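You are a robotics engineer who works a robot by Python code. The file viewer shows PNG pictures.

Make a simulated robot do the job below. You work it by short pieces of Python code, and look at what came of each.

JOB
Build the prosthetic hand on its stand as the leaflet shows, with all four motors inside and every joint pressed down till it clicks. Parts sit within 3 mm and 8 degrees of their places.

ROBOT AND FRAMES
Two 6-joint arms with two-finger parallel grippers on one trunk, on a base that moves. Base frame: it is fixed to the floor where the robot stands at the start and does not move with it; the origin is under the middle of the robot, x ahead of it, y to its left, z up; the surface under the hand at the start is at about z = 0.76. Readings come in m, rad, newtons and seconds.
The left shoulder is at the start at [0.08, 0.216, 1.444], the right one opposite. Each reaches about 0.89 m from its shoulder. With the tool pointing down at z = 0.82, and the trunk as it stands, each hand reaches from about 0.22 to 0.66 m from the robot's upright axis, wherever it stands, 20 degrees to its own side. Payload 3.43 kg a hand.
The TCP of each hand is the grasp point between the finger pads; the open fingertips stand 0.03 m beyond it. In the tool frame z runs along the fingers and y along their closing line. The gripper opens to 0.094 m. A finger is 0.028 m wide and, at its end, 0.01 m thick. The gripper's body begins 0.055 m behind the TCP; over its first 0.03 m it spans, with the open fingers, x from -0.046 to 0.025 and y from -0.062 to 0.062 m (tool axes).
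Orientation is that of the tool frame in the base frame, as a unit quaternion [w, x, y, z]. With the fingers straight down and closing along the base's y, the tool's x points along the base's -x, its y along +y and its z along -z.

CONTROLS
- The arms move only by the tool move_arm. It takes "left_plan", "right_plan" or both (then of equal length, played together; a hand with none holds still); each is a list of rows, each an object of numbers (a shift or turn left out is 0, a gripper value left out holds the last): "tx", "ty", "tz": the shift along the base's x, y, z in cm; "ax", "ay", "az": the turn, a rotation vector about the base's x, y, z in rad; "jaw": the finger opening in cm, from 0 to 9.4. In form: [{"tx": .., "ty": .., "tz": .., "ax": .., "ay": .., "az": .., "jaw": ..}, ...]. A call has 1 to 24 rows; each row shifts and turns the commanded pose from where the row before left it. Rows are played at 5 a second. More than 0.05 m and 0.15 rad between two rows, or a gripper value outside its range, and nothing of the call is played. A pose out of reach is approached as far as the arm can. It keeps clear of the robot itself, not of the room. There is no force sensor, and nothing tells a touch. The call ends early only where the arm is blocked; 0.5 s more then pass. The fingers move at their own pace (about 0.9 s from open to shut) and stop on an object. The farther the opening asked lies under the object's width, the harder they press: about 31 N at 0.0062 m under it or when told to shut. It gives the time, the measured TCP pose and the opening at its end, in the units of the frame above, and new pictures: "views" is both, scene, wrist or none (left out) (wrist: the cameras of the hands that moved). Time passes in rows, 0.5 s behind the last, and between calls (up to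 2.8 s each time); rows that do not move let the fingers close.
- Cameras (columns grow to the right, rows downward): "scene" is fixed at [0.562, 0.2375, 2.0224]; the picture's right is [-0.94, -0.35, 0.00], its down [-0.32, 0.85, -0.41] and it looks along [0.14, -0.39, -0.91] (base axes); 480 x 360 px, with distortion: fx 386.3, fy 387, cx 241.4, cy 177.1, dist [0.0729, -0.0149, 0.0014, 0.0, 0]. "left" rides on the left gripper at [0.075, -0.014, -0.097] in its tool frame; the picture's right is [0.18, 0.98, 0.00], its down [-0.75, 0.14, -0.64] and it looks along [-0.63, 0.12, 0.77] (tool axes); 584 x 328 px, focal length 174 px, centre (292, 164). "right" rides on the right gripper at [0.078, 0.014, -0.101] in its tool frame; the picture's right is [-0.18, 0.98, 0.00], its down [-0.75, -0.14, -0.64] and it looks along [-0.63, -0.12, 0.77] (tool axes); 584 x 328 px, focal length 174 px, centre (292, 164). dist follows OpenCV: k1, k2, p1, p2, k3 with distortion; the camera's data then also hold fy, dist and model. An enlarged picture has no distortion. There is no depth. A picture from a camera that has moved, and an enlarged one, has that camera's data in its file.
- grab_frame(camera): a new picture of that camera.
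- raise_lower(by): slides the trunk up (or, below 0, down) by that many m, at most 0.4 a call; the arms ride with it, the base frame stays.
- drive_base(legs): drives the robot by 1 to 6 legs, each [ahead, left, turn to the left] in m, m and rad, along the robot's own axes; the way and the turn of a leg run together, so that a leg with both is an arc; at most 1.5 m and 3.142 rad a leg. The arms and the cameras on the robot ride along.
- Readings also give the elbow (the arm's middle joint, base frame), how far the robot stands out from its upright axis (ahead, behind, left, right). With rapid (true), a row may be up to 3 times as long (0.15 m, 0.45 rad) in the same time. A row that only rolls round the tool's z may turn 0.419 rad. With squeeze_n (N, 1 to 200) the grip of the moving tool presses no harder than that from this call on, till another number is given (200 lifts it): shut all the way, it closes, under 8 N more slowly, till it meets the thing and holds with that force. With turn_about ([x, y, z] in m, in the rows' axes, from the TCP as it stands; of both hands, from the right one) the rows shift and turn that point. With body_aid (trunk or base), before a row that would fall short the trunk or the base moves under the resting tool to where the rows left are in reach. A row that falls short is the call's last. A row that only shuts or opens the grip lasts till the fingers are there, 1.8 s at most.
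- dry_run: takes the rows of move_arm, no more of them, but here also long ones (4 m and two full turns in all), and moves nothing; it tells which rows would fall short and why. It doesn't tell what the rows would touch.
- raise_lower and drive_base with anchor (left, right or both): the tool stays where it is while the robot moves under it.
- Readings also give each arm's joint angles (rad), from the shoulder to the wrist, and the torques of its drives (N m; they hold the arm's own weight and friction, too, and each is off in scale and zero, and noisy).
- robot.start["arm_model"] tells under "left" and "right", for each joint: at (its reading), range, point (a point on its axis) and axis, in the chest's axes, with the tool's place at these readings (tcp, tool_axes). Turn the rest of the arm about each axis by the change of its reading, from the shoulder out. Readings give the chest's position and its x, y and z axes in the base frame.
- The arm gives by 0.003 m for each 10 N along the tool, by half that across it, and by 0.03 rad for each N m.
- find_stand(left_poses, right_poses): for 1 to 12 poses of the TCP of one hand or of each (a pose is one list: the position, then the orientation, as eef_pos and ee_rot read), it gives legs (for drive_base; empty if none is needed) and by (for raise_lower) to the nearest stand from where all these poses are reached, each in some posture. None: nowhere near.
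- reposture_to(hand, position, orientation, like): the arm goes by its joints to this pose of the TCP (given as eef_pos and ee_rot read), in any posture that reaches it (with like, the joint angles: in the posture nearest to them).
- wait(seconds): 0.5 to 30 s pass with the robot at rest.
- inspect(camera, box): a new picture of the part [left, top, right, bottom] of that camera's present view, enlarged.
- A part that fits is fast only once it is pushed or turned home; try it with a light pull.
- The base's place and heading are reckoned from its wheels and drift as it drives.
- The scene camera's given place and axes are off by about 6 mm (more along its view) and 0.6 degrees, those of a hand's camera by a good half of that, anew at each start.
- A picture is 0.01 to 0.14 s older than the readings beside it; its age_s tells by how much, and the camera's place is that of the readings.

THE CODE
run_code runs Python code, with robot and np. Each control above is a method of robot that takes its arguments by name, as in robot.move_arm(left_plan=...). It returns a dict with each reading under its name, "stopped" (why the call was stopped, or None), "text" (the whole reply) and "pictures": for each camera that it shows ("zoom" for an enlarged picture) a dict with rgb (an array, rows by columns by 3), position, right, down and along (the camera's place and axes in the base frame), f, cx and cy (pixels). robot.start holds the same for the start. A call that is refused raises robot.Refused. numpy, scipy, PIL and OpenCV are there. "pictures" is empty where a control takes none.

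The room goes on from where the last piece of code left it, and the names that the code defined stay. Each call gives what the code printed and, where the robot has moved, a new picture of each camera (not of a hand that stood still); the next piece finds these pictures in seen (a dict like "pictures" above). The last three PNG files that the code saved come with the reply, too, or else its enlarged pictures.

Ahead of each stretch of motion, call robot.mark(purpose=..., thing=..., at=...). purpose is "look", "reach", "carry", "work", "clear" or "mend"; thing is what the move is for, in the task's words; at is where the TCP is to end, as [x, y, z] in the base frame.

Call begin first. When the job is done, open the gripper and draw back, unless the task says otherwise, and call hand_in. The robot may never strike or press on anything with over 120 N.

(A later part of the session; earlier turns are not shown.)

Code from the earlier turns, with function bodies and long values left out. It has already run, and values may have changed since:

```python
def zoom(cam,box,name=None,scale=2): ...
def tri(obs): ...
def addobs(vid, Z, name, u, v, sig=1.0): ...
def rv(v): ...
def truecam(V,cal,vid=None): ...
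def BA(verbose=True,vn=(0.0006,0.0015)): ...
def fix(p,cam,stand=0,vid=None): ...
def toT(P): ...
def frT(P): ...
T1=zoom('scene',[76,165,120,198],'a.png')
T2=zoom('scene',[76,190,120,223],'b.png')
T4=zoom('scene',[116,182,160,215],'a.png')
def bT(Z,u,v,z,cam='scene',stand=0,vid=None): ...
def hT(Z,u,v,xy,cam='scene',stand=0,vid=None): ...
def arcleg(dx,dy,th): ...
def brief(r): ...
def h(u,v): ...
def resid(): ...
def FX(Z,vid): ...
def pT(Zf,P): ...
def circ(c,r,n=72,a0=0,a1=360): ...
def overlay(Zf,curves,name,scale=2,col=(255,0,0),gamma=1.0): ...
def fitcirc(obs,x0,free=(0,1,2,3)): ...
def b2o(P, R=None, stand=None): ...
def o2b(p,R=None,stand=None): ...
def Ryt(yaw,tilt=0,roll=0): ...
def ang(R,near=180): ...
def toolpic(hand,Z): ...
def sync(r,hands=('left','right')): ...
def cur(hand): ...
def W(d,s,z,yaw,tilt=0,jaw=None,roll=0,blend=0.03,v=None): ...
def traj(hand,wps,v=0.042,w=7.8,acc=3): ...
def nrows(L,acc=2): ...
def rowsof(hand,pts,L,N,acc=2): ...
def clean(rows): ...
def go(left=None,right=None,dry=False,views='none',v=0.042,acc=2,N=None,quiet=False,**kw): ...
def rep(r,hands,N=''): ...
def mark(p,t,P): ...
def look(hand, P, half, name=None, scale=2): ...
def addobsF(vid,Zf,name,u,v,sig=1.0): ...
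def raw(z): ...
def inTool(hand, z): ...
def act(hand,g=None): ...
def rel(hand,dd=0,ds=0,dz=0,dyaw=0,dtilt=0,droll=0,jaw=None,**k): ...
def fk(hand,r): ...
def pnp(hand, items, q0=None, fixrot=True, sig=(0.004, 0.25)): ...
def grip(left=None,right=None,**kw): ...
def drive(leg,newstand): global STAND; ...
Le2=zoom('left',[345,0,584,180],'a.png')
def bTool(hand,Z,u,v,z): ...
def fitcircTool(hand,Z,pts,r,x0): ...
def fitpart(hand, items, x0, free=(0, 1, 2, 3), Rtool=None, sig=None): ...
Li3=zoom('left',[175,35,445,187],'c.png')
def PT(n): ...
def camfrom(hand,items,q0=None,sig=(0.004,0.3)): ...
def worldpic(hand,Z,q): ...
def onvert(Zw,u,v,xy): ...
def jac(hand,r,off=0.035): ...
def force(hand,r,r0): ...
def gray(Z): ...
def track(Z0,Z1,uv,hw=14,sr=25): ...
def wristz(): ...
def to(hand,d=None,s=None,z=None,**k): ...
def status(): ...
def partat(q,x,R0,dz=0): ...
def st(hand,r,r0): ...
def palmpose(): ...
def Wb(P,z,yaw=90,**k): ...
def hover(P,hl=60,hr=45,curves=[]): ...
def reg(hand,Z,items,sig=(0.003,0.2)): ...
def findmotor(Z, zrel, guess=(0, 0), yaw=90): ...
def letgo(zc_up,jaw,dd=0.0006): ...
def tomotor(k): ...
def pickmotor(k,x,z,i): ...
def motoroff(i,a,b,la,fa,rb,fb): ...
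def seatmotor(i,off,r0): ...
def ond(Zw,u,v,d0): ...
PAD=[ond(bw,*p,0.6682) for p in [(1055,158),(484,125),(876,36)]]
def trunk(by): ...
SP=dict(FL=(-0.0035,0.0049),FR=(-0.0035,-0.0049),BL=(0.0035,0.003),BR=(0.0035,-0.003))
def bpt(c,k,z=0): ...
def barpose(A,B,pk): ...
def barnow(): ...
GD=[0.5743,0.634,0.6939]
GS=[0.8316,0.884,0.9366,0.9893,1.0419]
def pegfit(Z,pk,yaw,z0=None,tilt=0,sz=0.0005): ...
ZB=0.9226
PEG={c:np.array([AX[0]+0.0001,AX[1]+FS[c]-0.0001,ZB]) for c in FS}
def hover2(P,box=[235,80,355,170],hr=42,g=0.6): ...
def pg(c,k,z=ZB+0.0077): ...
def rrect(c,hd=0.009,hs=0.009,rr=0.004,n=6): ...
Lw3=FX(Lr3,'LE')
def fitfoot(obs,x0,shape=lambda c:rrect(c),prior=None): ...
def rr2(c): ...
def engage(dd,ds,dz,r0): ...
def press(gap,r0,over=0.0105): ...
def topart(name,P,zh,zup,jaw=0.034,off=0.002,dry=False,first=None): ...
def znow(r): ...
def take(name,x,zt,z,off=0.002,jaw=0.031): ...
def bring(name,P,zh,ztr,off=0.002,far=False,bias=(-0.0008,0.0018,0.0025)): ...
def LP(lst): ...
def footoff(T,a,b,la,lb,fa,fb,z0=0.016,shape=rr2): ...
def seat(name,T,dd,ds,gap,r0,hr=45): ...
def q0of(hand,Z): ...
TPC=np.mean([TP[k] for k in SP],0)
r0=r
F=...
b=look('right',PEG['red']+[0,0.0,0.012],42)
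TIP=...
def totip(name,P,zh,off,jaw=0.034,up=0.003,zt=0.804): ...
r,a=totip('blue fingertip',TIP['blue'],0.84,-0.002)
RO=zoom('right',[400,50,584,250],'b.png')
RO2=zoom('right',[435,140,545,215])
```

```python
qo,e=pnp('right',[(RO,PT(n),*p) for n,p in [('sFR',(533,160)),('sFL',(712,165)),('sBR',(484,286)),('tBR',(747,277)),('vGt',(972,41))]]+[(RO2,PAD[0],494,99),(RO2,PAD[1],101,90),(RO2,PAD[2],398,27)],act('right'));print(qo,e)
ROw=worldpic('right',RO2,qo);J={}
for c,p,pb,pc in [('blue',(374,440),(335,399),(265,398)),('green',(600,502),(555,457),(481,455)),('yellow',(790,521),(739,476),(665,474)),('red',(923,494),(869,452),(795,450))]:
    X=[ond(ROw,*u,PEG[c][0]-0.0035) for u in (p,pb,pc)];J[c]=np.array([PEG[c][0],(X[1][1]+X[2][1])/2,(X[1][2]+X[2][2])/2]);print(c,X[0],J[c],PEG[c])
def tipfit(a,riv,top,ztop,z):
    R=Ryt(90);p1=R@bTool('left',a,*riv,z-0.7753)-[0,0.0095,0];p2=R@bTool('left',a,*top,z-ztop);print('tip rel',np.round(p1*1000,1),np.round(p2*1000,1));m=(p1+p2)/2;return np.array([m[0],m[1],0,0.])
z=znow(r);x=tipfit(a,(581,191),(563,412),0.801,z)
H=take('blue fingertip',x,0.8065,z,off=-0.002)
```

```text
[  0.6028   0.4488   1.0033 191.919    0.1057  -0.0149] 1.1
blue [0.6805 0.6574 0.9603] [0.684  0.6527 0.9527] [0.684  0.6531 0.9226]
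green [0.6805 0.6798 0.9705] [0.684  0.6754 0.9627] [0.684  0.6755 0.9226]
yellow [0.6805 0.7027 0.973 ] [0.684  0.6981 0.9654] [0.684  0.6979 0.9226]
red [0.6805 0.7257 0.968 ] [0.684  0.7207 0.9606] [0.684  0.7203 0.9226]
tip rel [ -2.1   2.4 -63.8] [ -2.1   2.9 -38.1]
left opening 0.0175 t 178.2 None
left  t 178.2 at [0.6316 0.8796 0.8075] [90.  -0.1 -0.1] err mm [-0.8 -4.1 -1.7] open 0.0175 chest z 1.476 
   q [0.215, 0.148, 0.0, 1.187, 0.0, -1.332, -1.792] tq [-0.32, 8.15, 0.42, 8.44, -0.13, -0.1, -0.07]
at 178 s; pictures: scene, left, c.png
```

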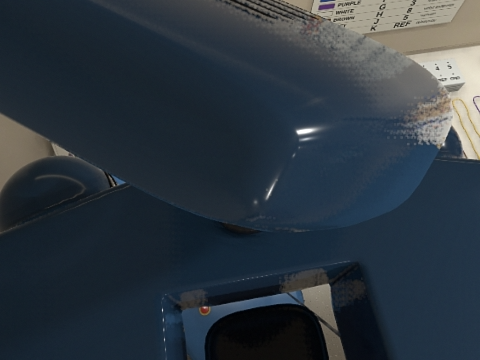

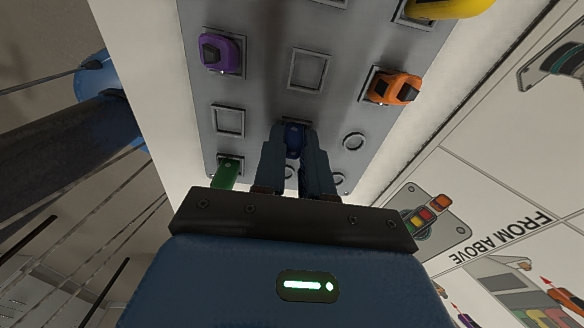

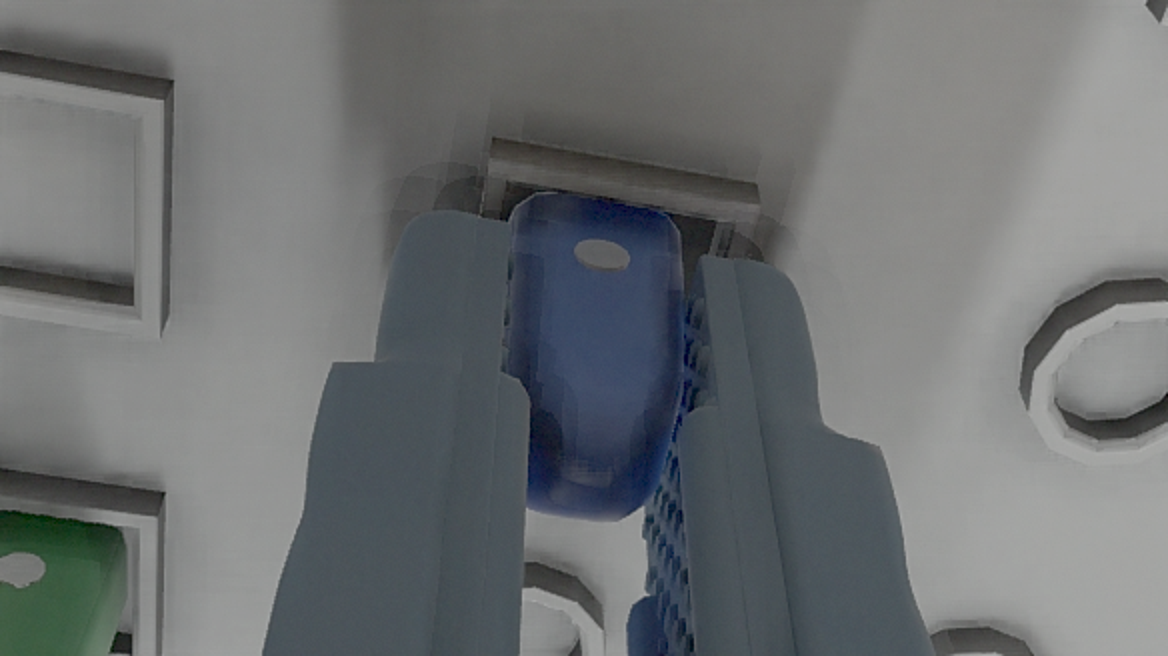

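```python
BI=(-0.0018,0.002,0.0015)
r=bring('blue fingertip',J['blue'],J['blue'][2]+0.014+0.0445,1.032,off=-0.002,bias=BI)
a,b=hover2(J['blue']+[0,0.006,0.006],[235,55,355,160])
```

```text
12 rows; every row is in reach
left 12 t 181.1 at [0.6812 0.6497 1.0123] [90.1 -0.1 -0.1] err mm [-1.1 -3.  -0.4] open 0.0175 chest z 1.476 
   q [-0.335, 0.302, 0.0, 1.625, -0.002, -1.927, -1.243] tq [-0.21, 11.16, 0.45, 8.78, 0.05, 0.09, 0.02]
at 181 s; pictures: scene, left, a.png, b.png
```

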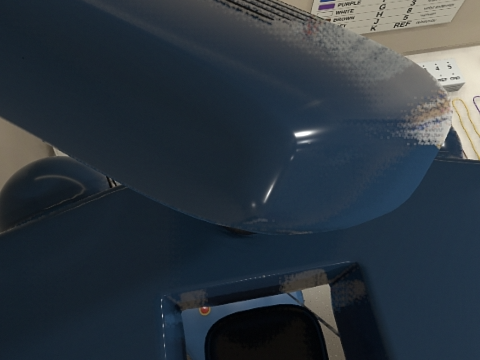

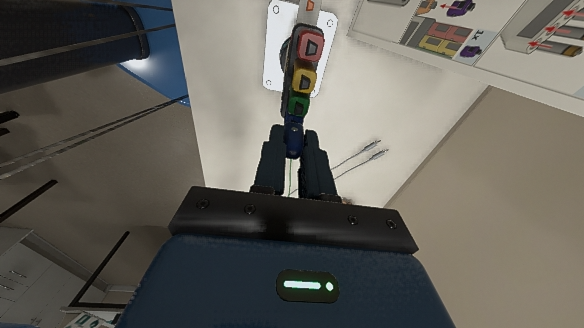

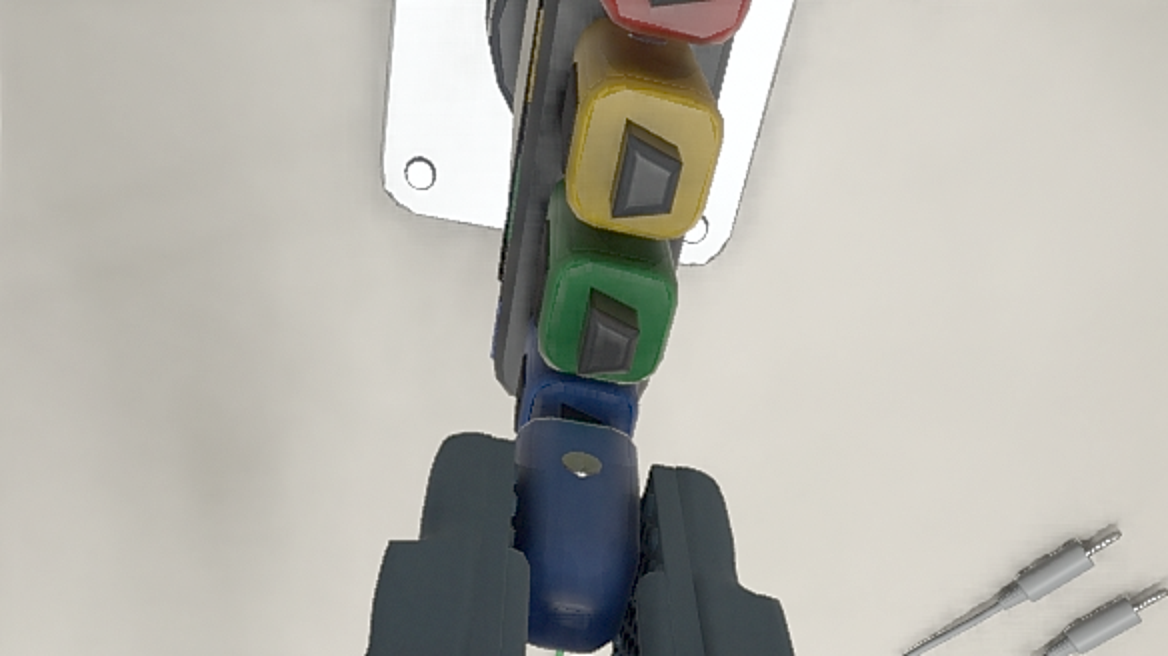

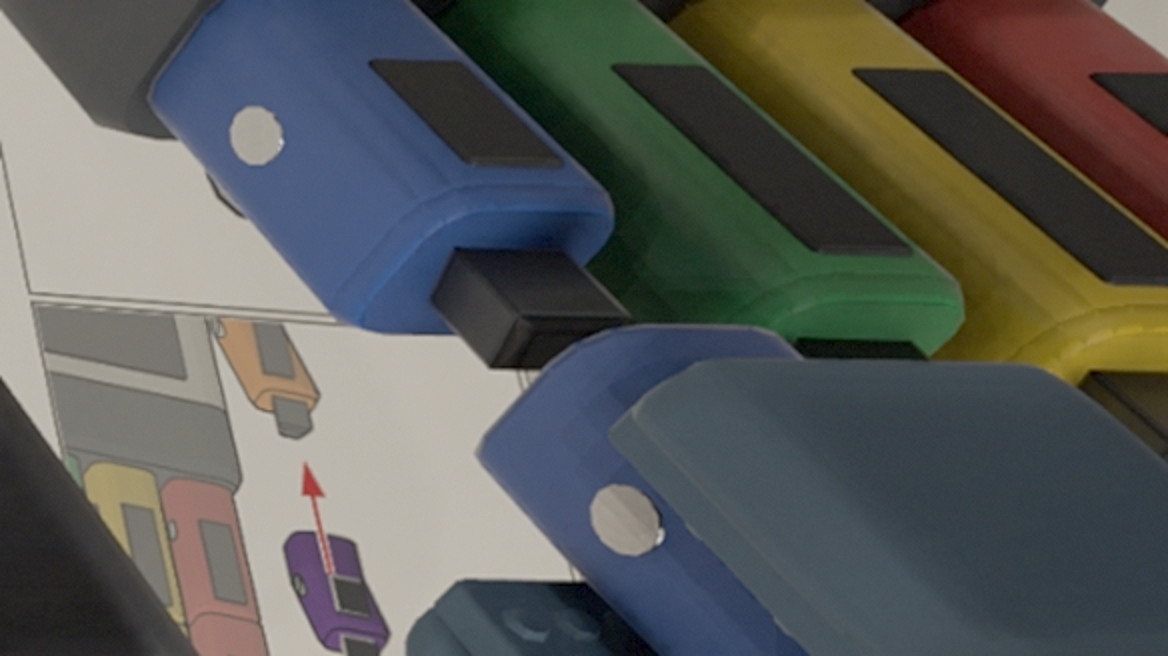

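```python
def jp(c,k,up=0.0077): return J[c]+[*SP[k],up]
off,aw,bw,ql=footoff(J['blue'],a,b,[(jp('yellow','FL'),(626,139)),(jp('yellow','FR'),(613,218)),(jp('yellow','BL'),(682,163)),(jp('yellow','BR'),(671,212)),(jp('green','FL'),(589,312)),(jp('green','FR'),(577,376)),(jp('green','BL'),(639,333)),(jp('green','BR'),(629,372)),(jp('blue','FL',0),(562,404)),('sFR',(420,174))],
 [(jp('blue','FR',0),(455,249)),(jp('blue','FL',0),(563,251)),(jp('blue','FL'),(631,317)),(jp('blue','BR',0),(430,298)),(jp('green','FL',0),(916,343)),(jp('yellow','FR',0),(1090,372))],[(550,418),(603,426),(519,431),(632,441)],[(645,324),(745,326),(590,336),(545,367),(483,441)],z0=0.014)
```

```text
tool [ 0.6822  0.6526  1.0134 90.1019  0.097  -0.0625] 1.6 1.8 
off [-1.2  0.6 14.9] [0.2 0.4 0.7 1.3 1.6 0.2 0.2 0.2 0.1] foot-tcp [  0.6   0.7 -45.8]
at 181 s; pictures: none, as the robot has not moved
```

```python
r0=r;r,b=seat('blue fingertip',J['blue']-[0,0.006,0.006],0.0007,-0.0002,0.0145,r0,hr=42)
```

```text
cmd [0.6829 0.6525 1.0022] read [0.6815 0.6495 1.003 ] F [-0.6 -1.5  5.5] open 0.0173 [0.26, 8.72, 0.16, 7.06, -0.36, 0.11, -0.04]
RESISTS
at 182 s; pictures: scene, left, b.png
```

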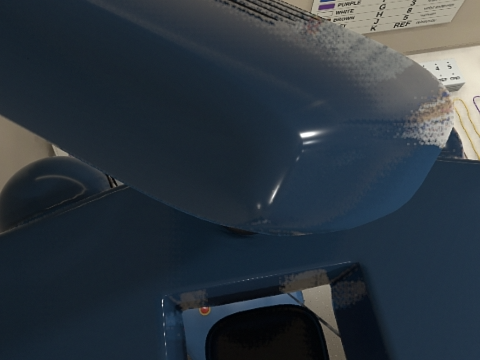

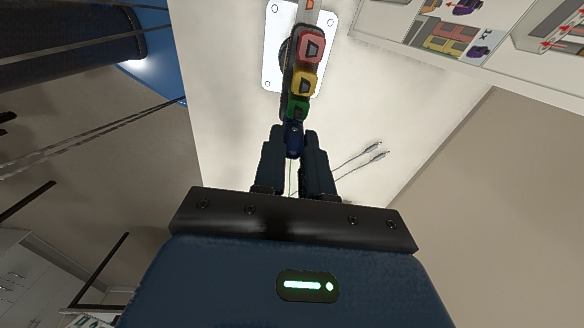

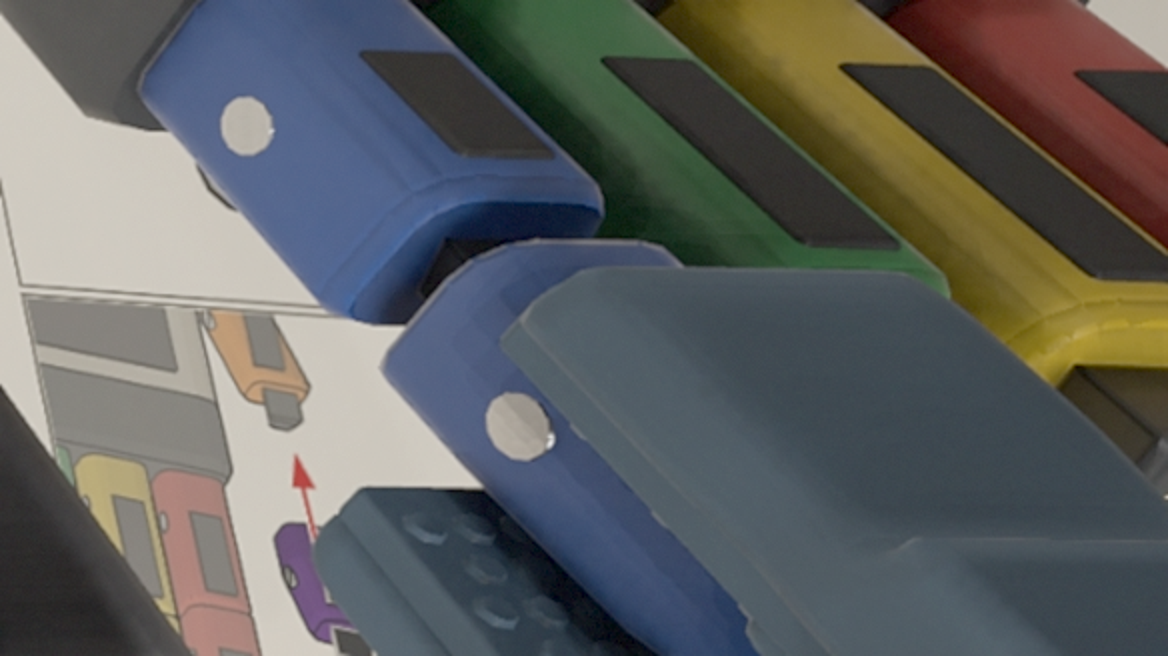

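```python
a_prev,b_prev=a,b
a=zoom('left',[235,55,355,160]);a['raw']=a;overlay(a,[],'a.png',gamma=.6);
```

```text
at 182 s; pictures: a.png
```

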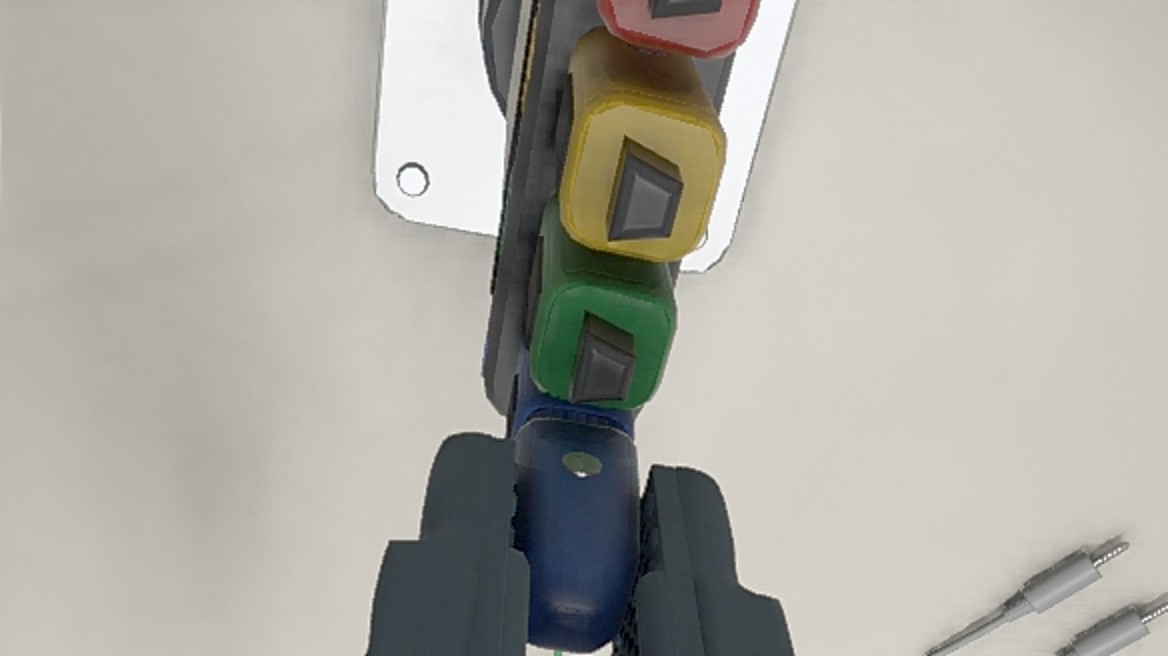

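```python
off,aw,bw,ql=footoff(J['blue'],a,b,[(jp('yellow','FL'),(623,159)),(jp('yellow','FR'),(609,240)),(jp('yellow','BL'),(683,185)),(jp('yellow','BR'),(671,235)),(jp('green','FL'),(585,338)),(jp('green','FR'),(572,402)),(jp('green','BL'),(636,360)),(jp('green','BR'),(626,399)),('sFR',(412,180))],
 [(jp('blue','FR',0),(445,239)),(jp('blue','BR',0),(420,288)),(jp('yellow','FR',0),(1075,366))],[(550,418),(603,426),(519,431),(632,441)],[(540,239),(640,241),(495,250),(450,276),(385,366)],z0=0.006)
```

```text
tool [ 0.6829  0.6528  1.0047 90.1365  0.2072 -0.2465] 1.6 2.0 
off [-0.2  0.3  5.4] [0.4 0.3 0.6 1.2 0.6 0.1 0.3 0.2 0.2] foot-tcp [  0.9   0.2 -46.6]
at 182 s; pictures: none, as the robot has not moved
```

```python
mark('work','blue fingertip',[*J['blue'][:2],0.998])
r=go([rel('left',0,-0.0006,-0.004)],v=0.004,acc=1,quiet=True);F=st('left',r,r0)
b=look('right',J['blue']+[0,0.006,0.006],42);overlay(b,[],'b.png',gamma=.6);
```

```text
cmd [0.6829 0.6519 0.9982] read [0.6819 0.6495 1.0016] F [ 0.3 -0.3  8.1] open 0.0173 [-0.73, 8.3, 0.14, 5.47, -0.09, -0.09, -0.02]
at 183 s; pictures: scene, b.png
```

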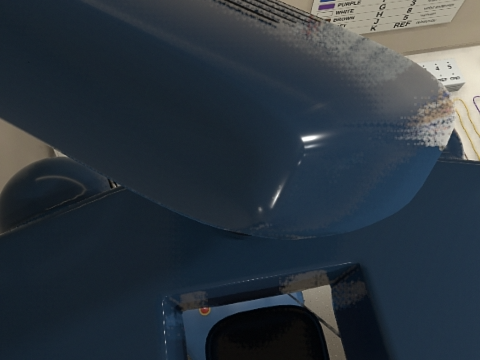

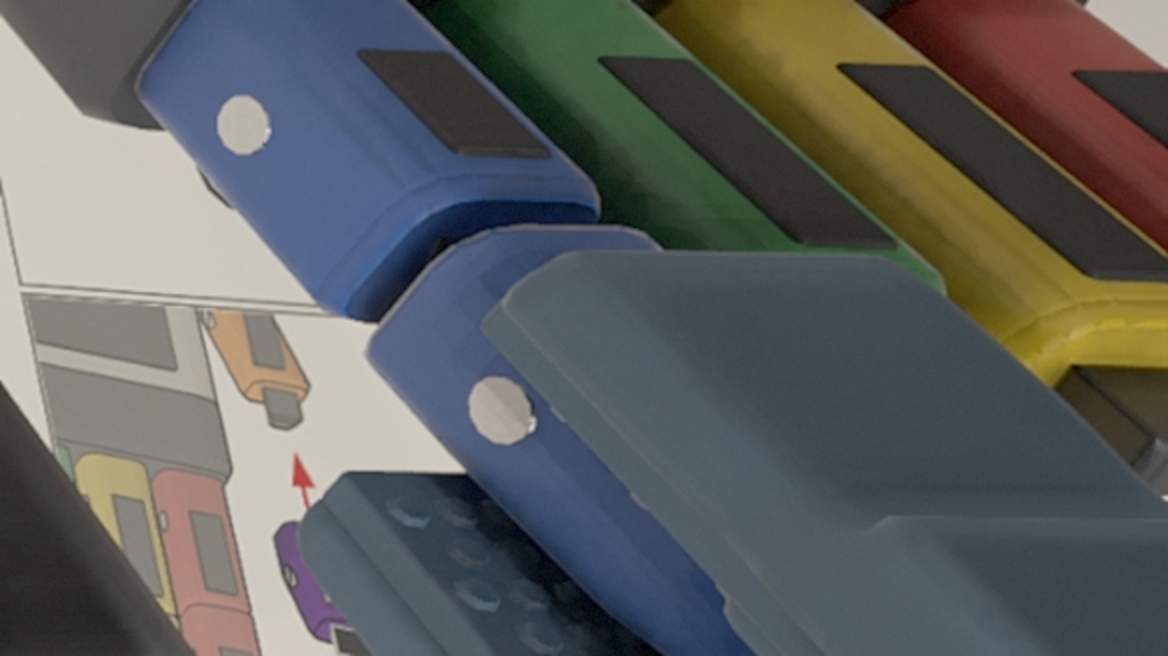

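```python
import inspect as _ins
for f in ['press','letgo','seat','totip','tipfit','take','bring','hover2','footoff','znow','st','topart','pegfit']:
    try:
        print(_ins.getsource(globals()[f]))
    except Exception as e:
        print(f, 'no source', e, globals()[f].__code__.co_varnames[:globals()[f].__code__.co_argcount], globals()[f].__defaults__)
print(cur('left'), act('left'))
Z=zoom('right',[235,55,355,160],'a')
```

```text
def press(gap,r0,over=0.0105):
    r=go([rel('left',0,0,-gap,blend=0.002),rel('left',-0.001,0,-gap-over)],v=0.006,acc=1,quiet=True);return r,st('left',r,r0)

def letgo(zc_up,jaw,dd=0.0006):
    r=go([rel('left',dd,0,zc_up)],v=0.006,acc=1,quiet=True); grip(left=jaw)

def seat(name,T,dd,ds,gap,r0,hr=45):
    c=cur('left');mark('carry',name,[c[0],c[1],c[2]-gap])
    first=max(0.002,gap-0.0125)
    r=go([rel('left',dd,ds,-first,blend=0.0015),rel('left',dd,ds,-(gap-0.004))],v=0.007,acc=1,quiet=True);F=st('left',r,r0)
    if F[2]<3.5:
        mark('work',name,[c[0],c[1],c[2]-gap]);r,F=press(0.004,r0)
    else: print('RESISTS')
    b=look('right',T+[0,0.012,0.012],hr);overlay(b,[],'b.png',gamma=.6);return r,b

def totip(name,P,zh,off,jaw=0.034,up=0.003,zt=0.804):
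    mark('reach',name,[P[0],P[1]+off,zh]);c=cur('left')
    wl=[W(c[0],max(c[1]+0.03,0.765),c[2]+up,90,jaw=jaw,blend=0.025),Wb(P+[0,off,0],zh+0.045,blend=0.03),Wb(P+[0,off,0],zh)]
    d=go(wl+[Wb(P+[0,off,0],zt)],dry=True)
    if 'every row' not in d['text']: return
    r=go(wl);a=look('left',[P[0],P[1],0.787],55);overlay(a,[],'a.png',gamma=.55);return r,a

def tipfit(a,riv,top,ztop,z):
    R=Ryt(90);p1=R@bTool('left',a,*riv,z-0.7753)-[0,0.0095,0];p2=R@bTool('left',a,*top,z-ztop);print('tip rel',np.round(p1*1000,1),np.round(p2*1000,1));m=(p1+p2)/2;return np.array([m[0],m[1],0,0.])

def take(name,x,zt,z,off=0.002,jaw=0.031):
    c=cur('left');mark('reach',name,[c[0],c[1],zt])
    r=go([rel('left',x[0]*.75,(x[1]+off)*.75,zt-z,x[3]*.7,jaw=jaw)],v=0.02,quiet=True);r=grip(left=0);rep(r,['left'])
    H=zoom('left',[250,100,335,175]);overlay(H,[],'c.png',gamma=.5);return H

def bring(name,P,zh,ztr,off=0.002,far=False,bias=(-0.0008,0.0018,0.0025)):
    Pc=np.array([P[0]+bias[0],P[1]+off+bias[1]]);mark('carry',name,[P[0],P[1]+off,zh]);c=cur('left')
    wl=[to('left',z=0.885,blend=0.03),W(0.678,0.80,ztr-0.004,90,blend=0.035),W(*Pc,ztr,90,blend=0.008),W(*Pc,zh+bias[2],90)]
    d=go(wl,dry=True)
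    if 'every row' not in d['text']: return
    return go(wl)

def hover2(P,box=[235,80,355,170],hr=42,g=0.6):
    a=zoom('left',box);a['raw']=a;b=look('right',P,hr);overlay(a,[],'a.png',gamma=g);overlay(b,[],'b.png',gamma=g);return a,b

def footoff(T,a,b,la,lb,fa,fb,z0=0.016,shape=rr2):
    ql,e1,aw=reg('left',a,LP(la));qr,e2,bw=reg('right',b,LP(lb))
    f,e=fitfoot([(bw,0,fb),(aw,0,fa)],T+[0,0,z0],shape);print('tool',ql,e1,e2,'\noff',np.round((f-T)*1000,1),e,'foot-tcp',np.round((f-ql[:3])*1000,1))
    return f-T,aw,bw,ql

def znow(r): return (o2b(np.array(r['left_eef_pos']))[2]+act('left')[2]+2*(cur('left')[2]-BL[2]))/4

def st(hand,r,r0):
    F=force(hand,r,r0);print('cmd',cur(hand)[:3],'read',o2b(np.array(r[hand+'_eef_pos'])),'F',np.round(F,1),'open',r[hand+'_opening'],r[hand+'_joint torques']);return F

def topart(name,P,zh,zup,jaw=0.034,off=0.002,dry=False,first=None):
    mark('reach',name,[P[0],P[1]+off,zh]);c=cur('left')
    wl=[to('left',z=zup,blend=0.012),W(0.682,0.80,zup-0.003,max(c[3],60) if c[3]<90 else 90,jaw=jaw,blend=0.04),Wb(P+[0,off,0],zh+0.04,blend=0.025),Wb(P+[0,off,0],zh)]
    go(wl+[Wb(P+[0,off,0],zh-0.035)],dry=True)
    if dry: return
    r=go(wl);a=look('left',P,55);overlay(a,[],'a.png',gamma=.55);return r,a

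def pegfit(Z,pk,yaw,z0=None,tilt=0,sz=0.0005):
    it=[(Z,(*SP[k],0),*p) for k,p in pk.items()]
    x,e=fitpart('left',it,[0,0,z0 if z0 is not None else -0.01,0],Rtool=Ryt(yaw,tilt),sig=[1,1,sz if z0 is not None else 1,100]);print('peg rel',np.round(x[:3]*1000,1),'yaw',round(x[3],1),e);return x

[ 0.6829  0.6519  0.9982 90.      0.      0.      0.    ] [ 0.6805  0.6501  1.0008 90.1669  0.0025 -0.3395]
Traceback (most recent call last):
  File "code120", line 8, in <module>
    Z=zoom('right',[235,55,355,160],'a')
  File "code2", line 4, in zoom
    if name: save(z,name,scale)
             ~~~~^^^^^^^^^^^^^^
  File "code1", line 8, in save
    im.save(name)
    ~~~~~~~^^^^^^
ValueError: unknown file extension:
at 183 s; pictures: 517_zoom.png
```

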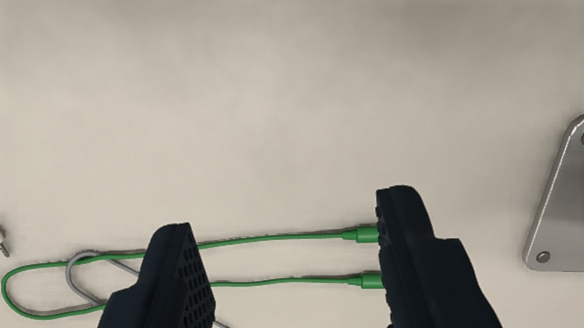

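```python
b=look('right',J['blue']+[0,0.012,0.012],45);overlay(b,[],'b.png',gamma=.6)
a=zoom('left',[235,55,355,160]);overlay(a,[],'a.png',gamma=.6)
```

```text
at 183 s; pictures: b.png, a.png
```

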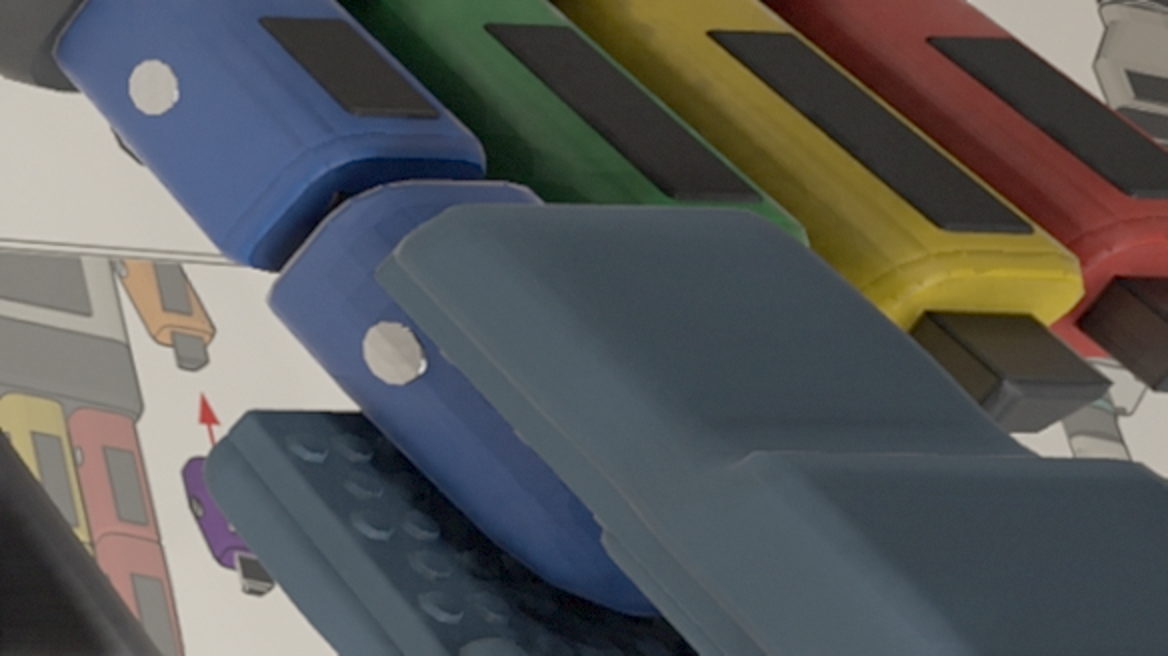

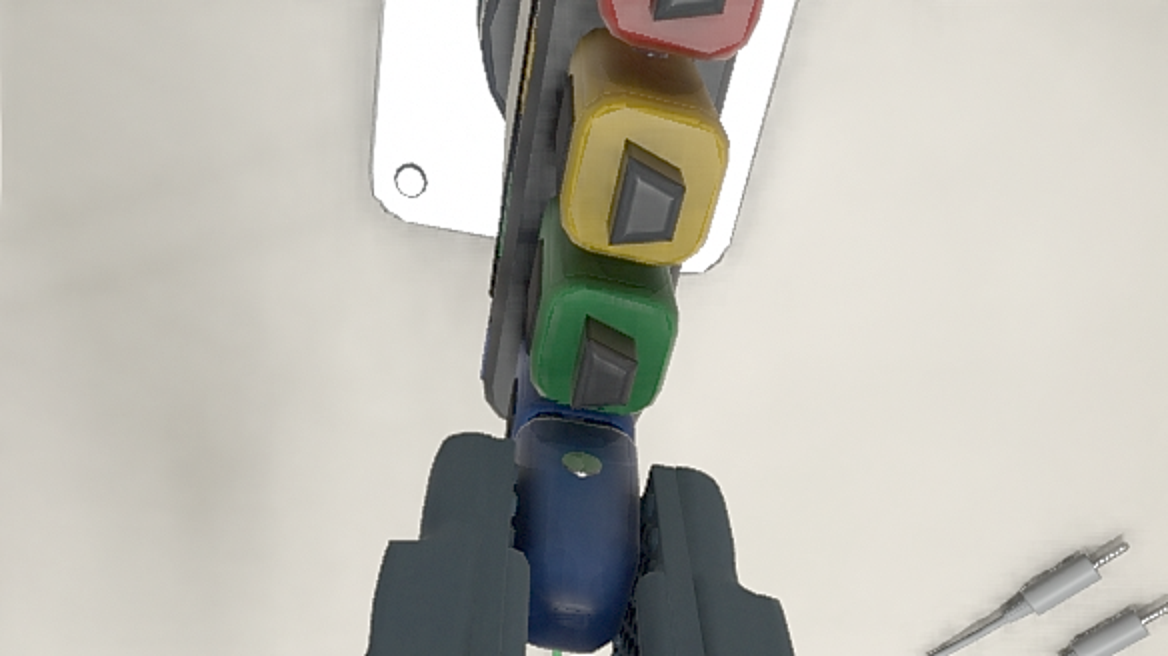

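```python
mark('work','blue fingertip',[0.684,0.651,0.997])
r,F=press(0.001,r0)
b=look('right',J['blue']+[0,0.012,0.012],45);overlay(b,[],'b.png',gamma=.6)
```

```text
cmd [0.6819 0.6519 0.9852] read [0.6826 0.6488 0.9962] F [-2.2  2.1 31.8] open 0.0173 [-1.24, 2.33, 0.71, -3.54, 0.28, 0.39, 0.01]
at 184 s; pictures: scene, left, b.png
```

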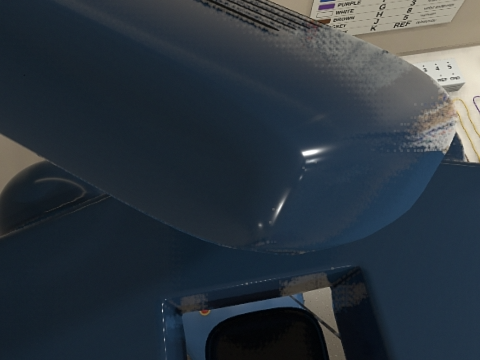

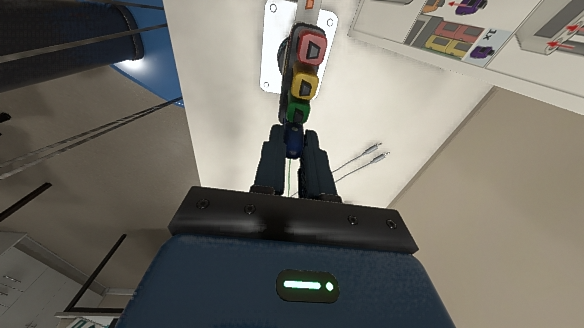

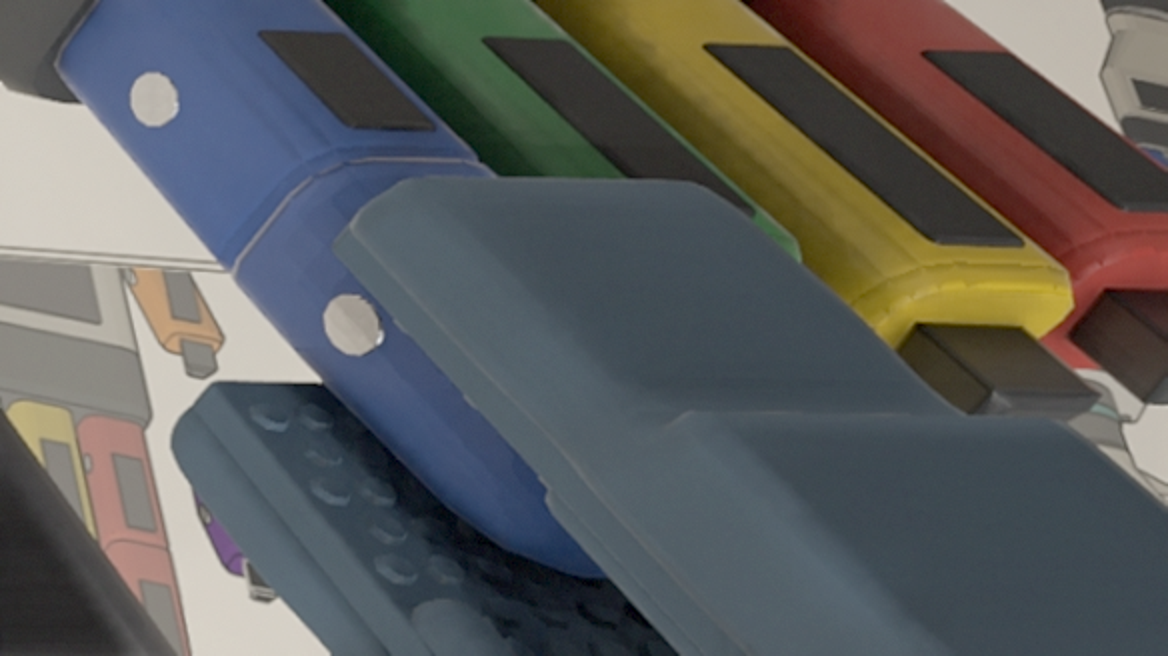

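```python
mark('clear','blue fingertip',[0.683,0.652,0.996])
letgo(0.0102,0.031,0.0008)
b=look('right',J['blue']+[0,0.012,0.012],45);overlay(b,[],'b.png',gamma=.6)
a=zoom('left',[235,55,355,160]);overlay(a,[],'a.png',gamma=.6)
print(cur('left'))
```

```text
left opening 0.0313 t 185.4 None
[ 0.6827  0.6519  0.9954 90.      0.      0.      0.031 ]
at 185 s; pictures: scene, left, b.png, a.png
```

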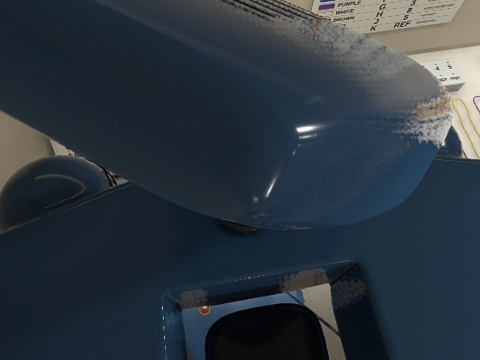

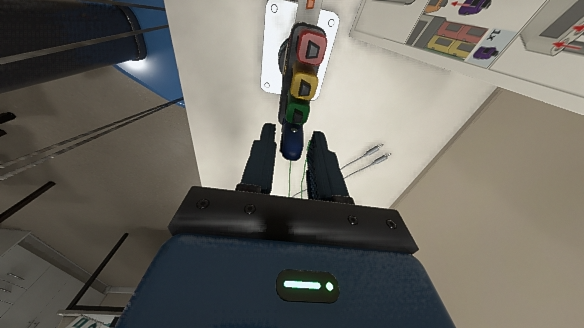

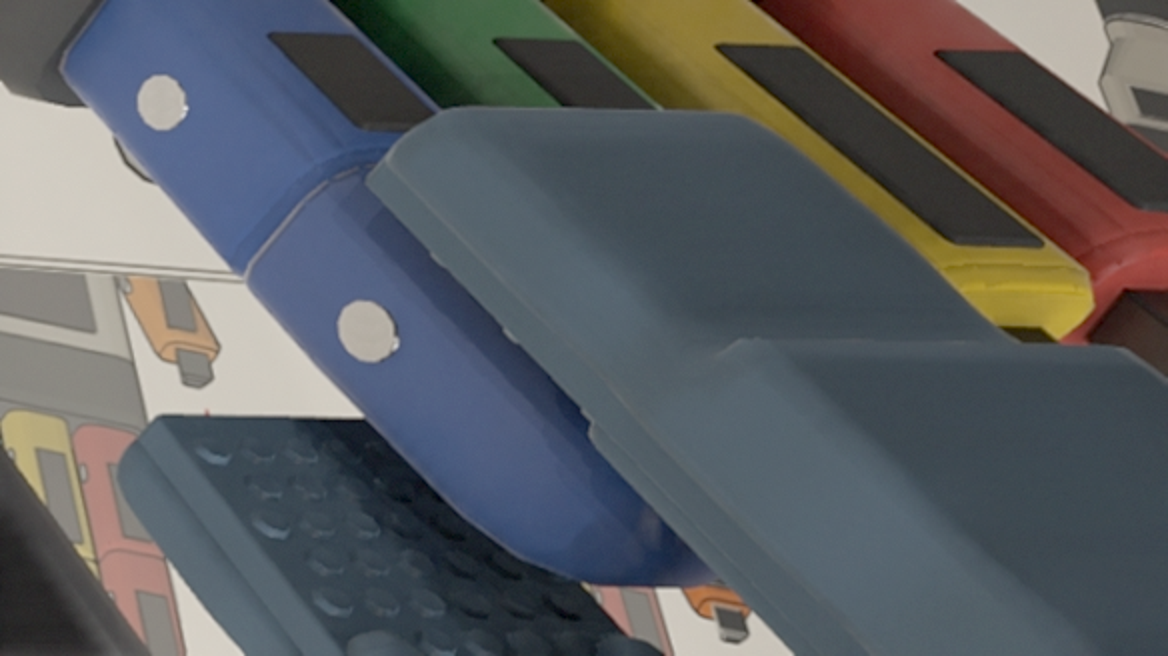

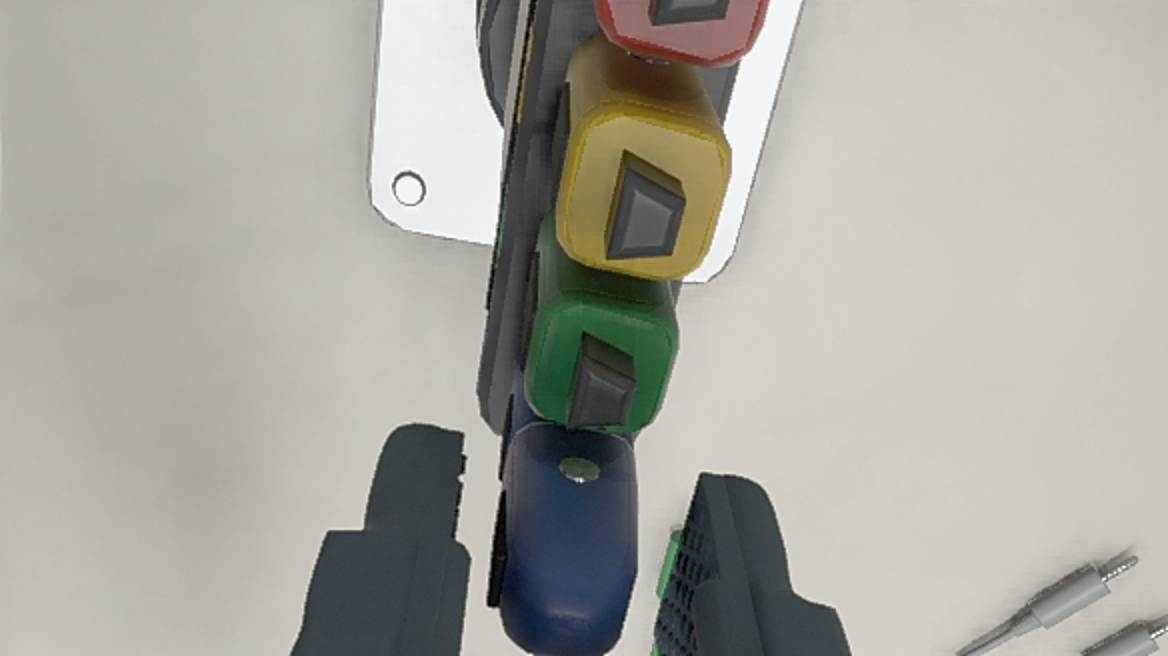

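```python
r,a=totip('green fingertip',TIP['green'],0.845,0.0025,up=0.015)
z=znow(r);print(z,TIP)
```

```text
11 rows; every row is in reach
left 10 t 187.9 at [0.5719 0.8355 0.8458] [90.1 -0.2 -0.2] err mm [-2.4  0.2 -1. ] open 0.0334 chest z 1.4758 
   q [0.113, -0.077, 0.0, 1.573, -0.003, -1.494, -1.693] tq [-0.46, 5.64, 0.34, 10.33, -0.17, 0.02, 0.05]
0.8455027623092495 {'blue': array([0.634, 0.884, 0.   ]), 'green': array([0.5743, 0.8316, 0.    ]), 'yellow': array([0.6939, 0.9893, 0.    ]), 'red': array([0.5743, 1.0419, 0.    ])}
at 188 s; pictures: scene, left, a.png
```

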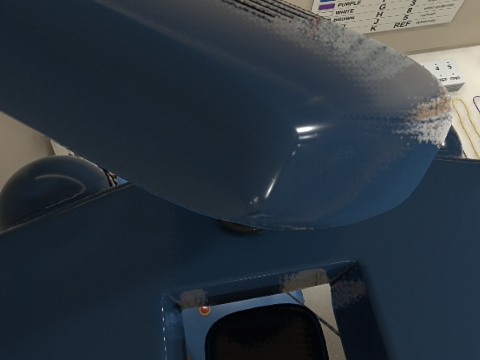

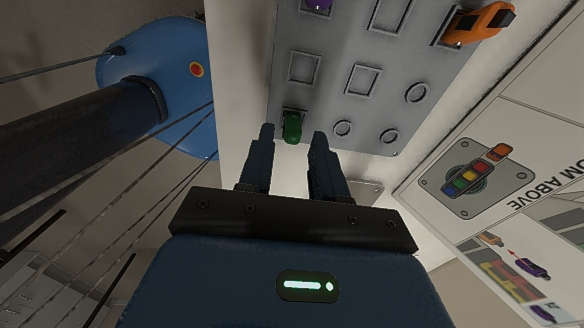

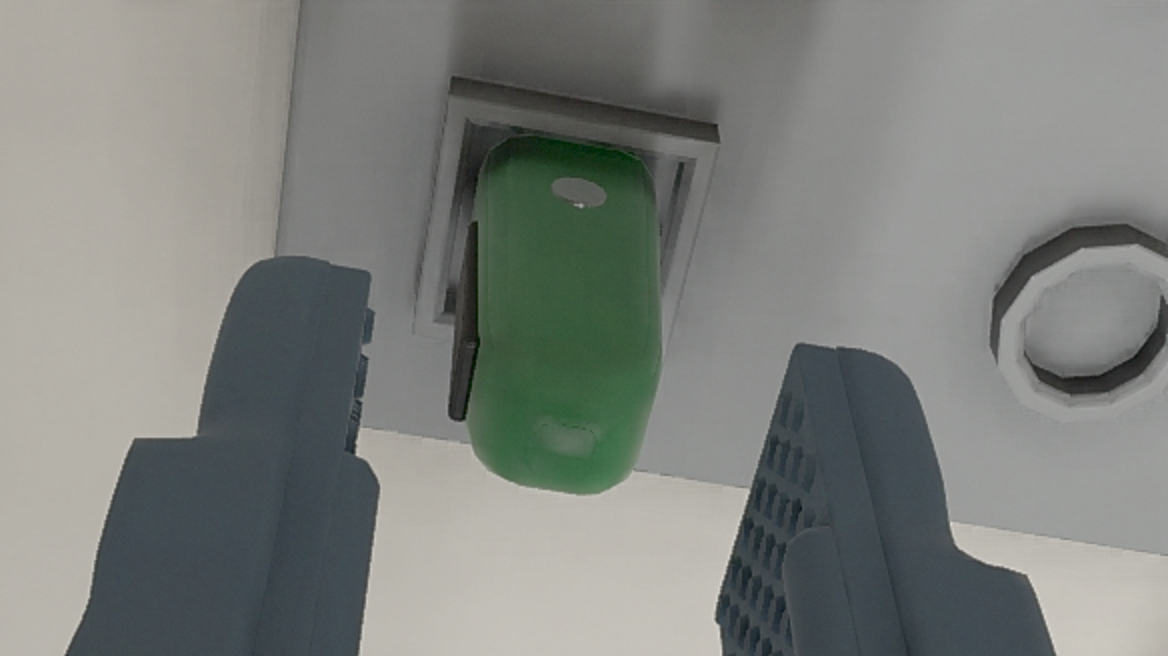

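```python
x=tipfit(a,(579,192),(563,445),0.807,z)
# slot rim corners as a check
R=Ryt(90)
for p in [(452,93),(718,141),(413,333)]: print(np.round(R@bTool('left',a,*p,z-0.767)*1000,1))
```

```text
tip rel [  1.5  -4.8 -70.2] [  1.6  -4.9 -38.5]
[-12.2   9.1 -78.5]
[ 15.2   9.  -78.5]
[-12.5 -18.4 -78.5]
at 188 s; pictures: none, as the robot has not moved
```

```python
x[0]=0.0008
H=take('green fingertip',x,0.8065,z,off=0.0025)
```

```text
left opening 0.0179 t 190.2 None
left  t 190.2 at [0.5747 0.8319 0.8061] [90.  -0.1 -0.2] err mm [-0.2 -1.6 -1.7] open 0.0179 chest z 1.4758 
   q [0.101, -0.044, 0.0, 1.408, 0.0, -1.358, -1.681] tq [-0.2, 6.46, 0.82, 8.62, -0.13, -0.02, 0.04]
at 190 s; pictures: scene, left, c.png
```

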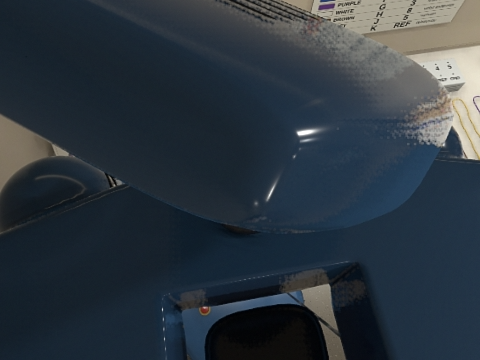

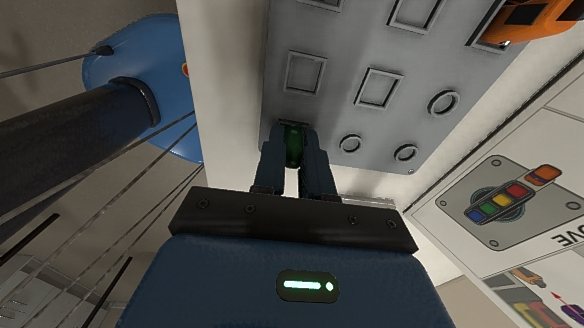

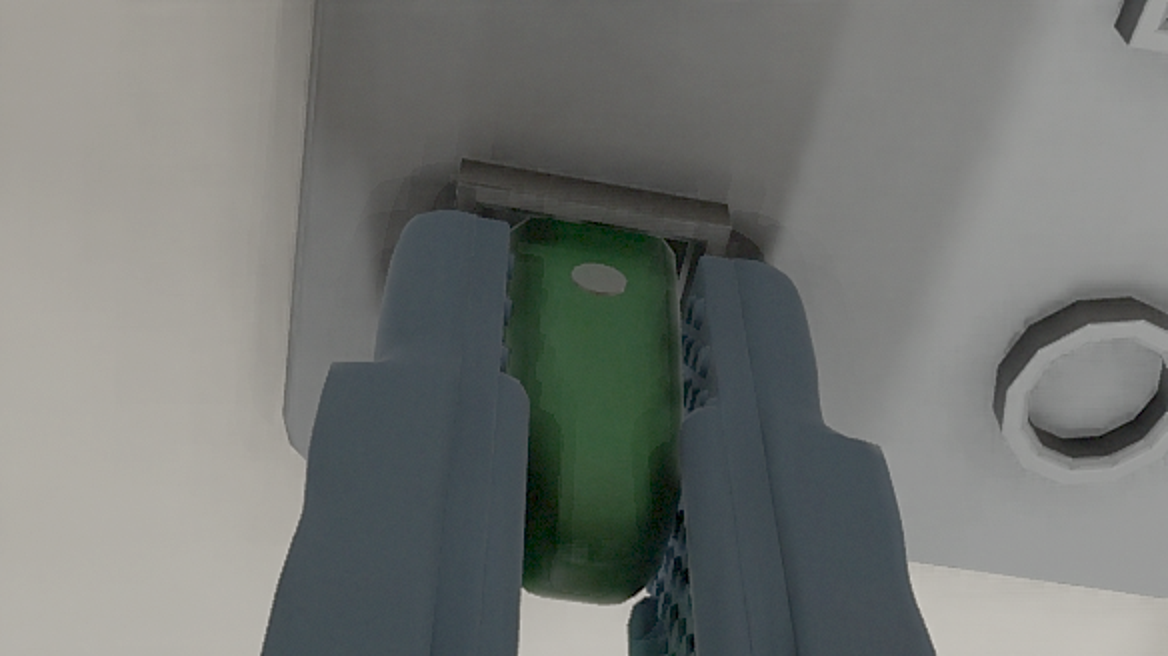

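```python
r=bring('green fingertip',J['green'],J['green'][2]+0.014+0.0445,1.034,off=0.0025,bias=BI)
a,b=hover2(J['green']+[0,0.006,0.006],[235,55,355,160])
```

```text
11 rows; every row is in reach
left 11 t 192.9 at [0.6785 0.6795 1.019 ] [90.1 -0.1 -0.2] err mm [-3.7 -0.3 -3.7] open 0.0175 chest z 1.4758 
   q [-0.274, 0.274, 0.0, 1.686, -0.003, -1.957, -1.306] tq [0.81, 11.71, 0.92, 8.63, 0.0, 0.13, 0.03]
at 193 s; pictures: scene, left, a.png, b.png
```

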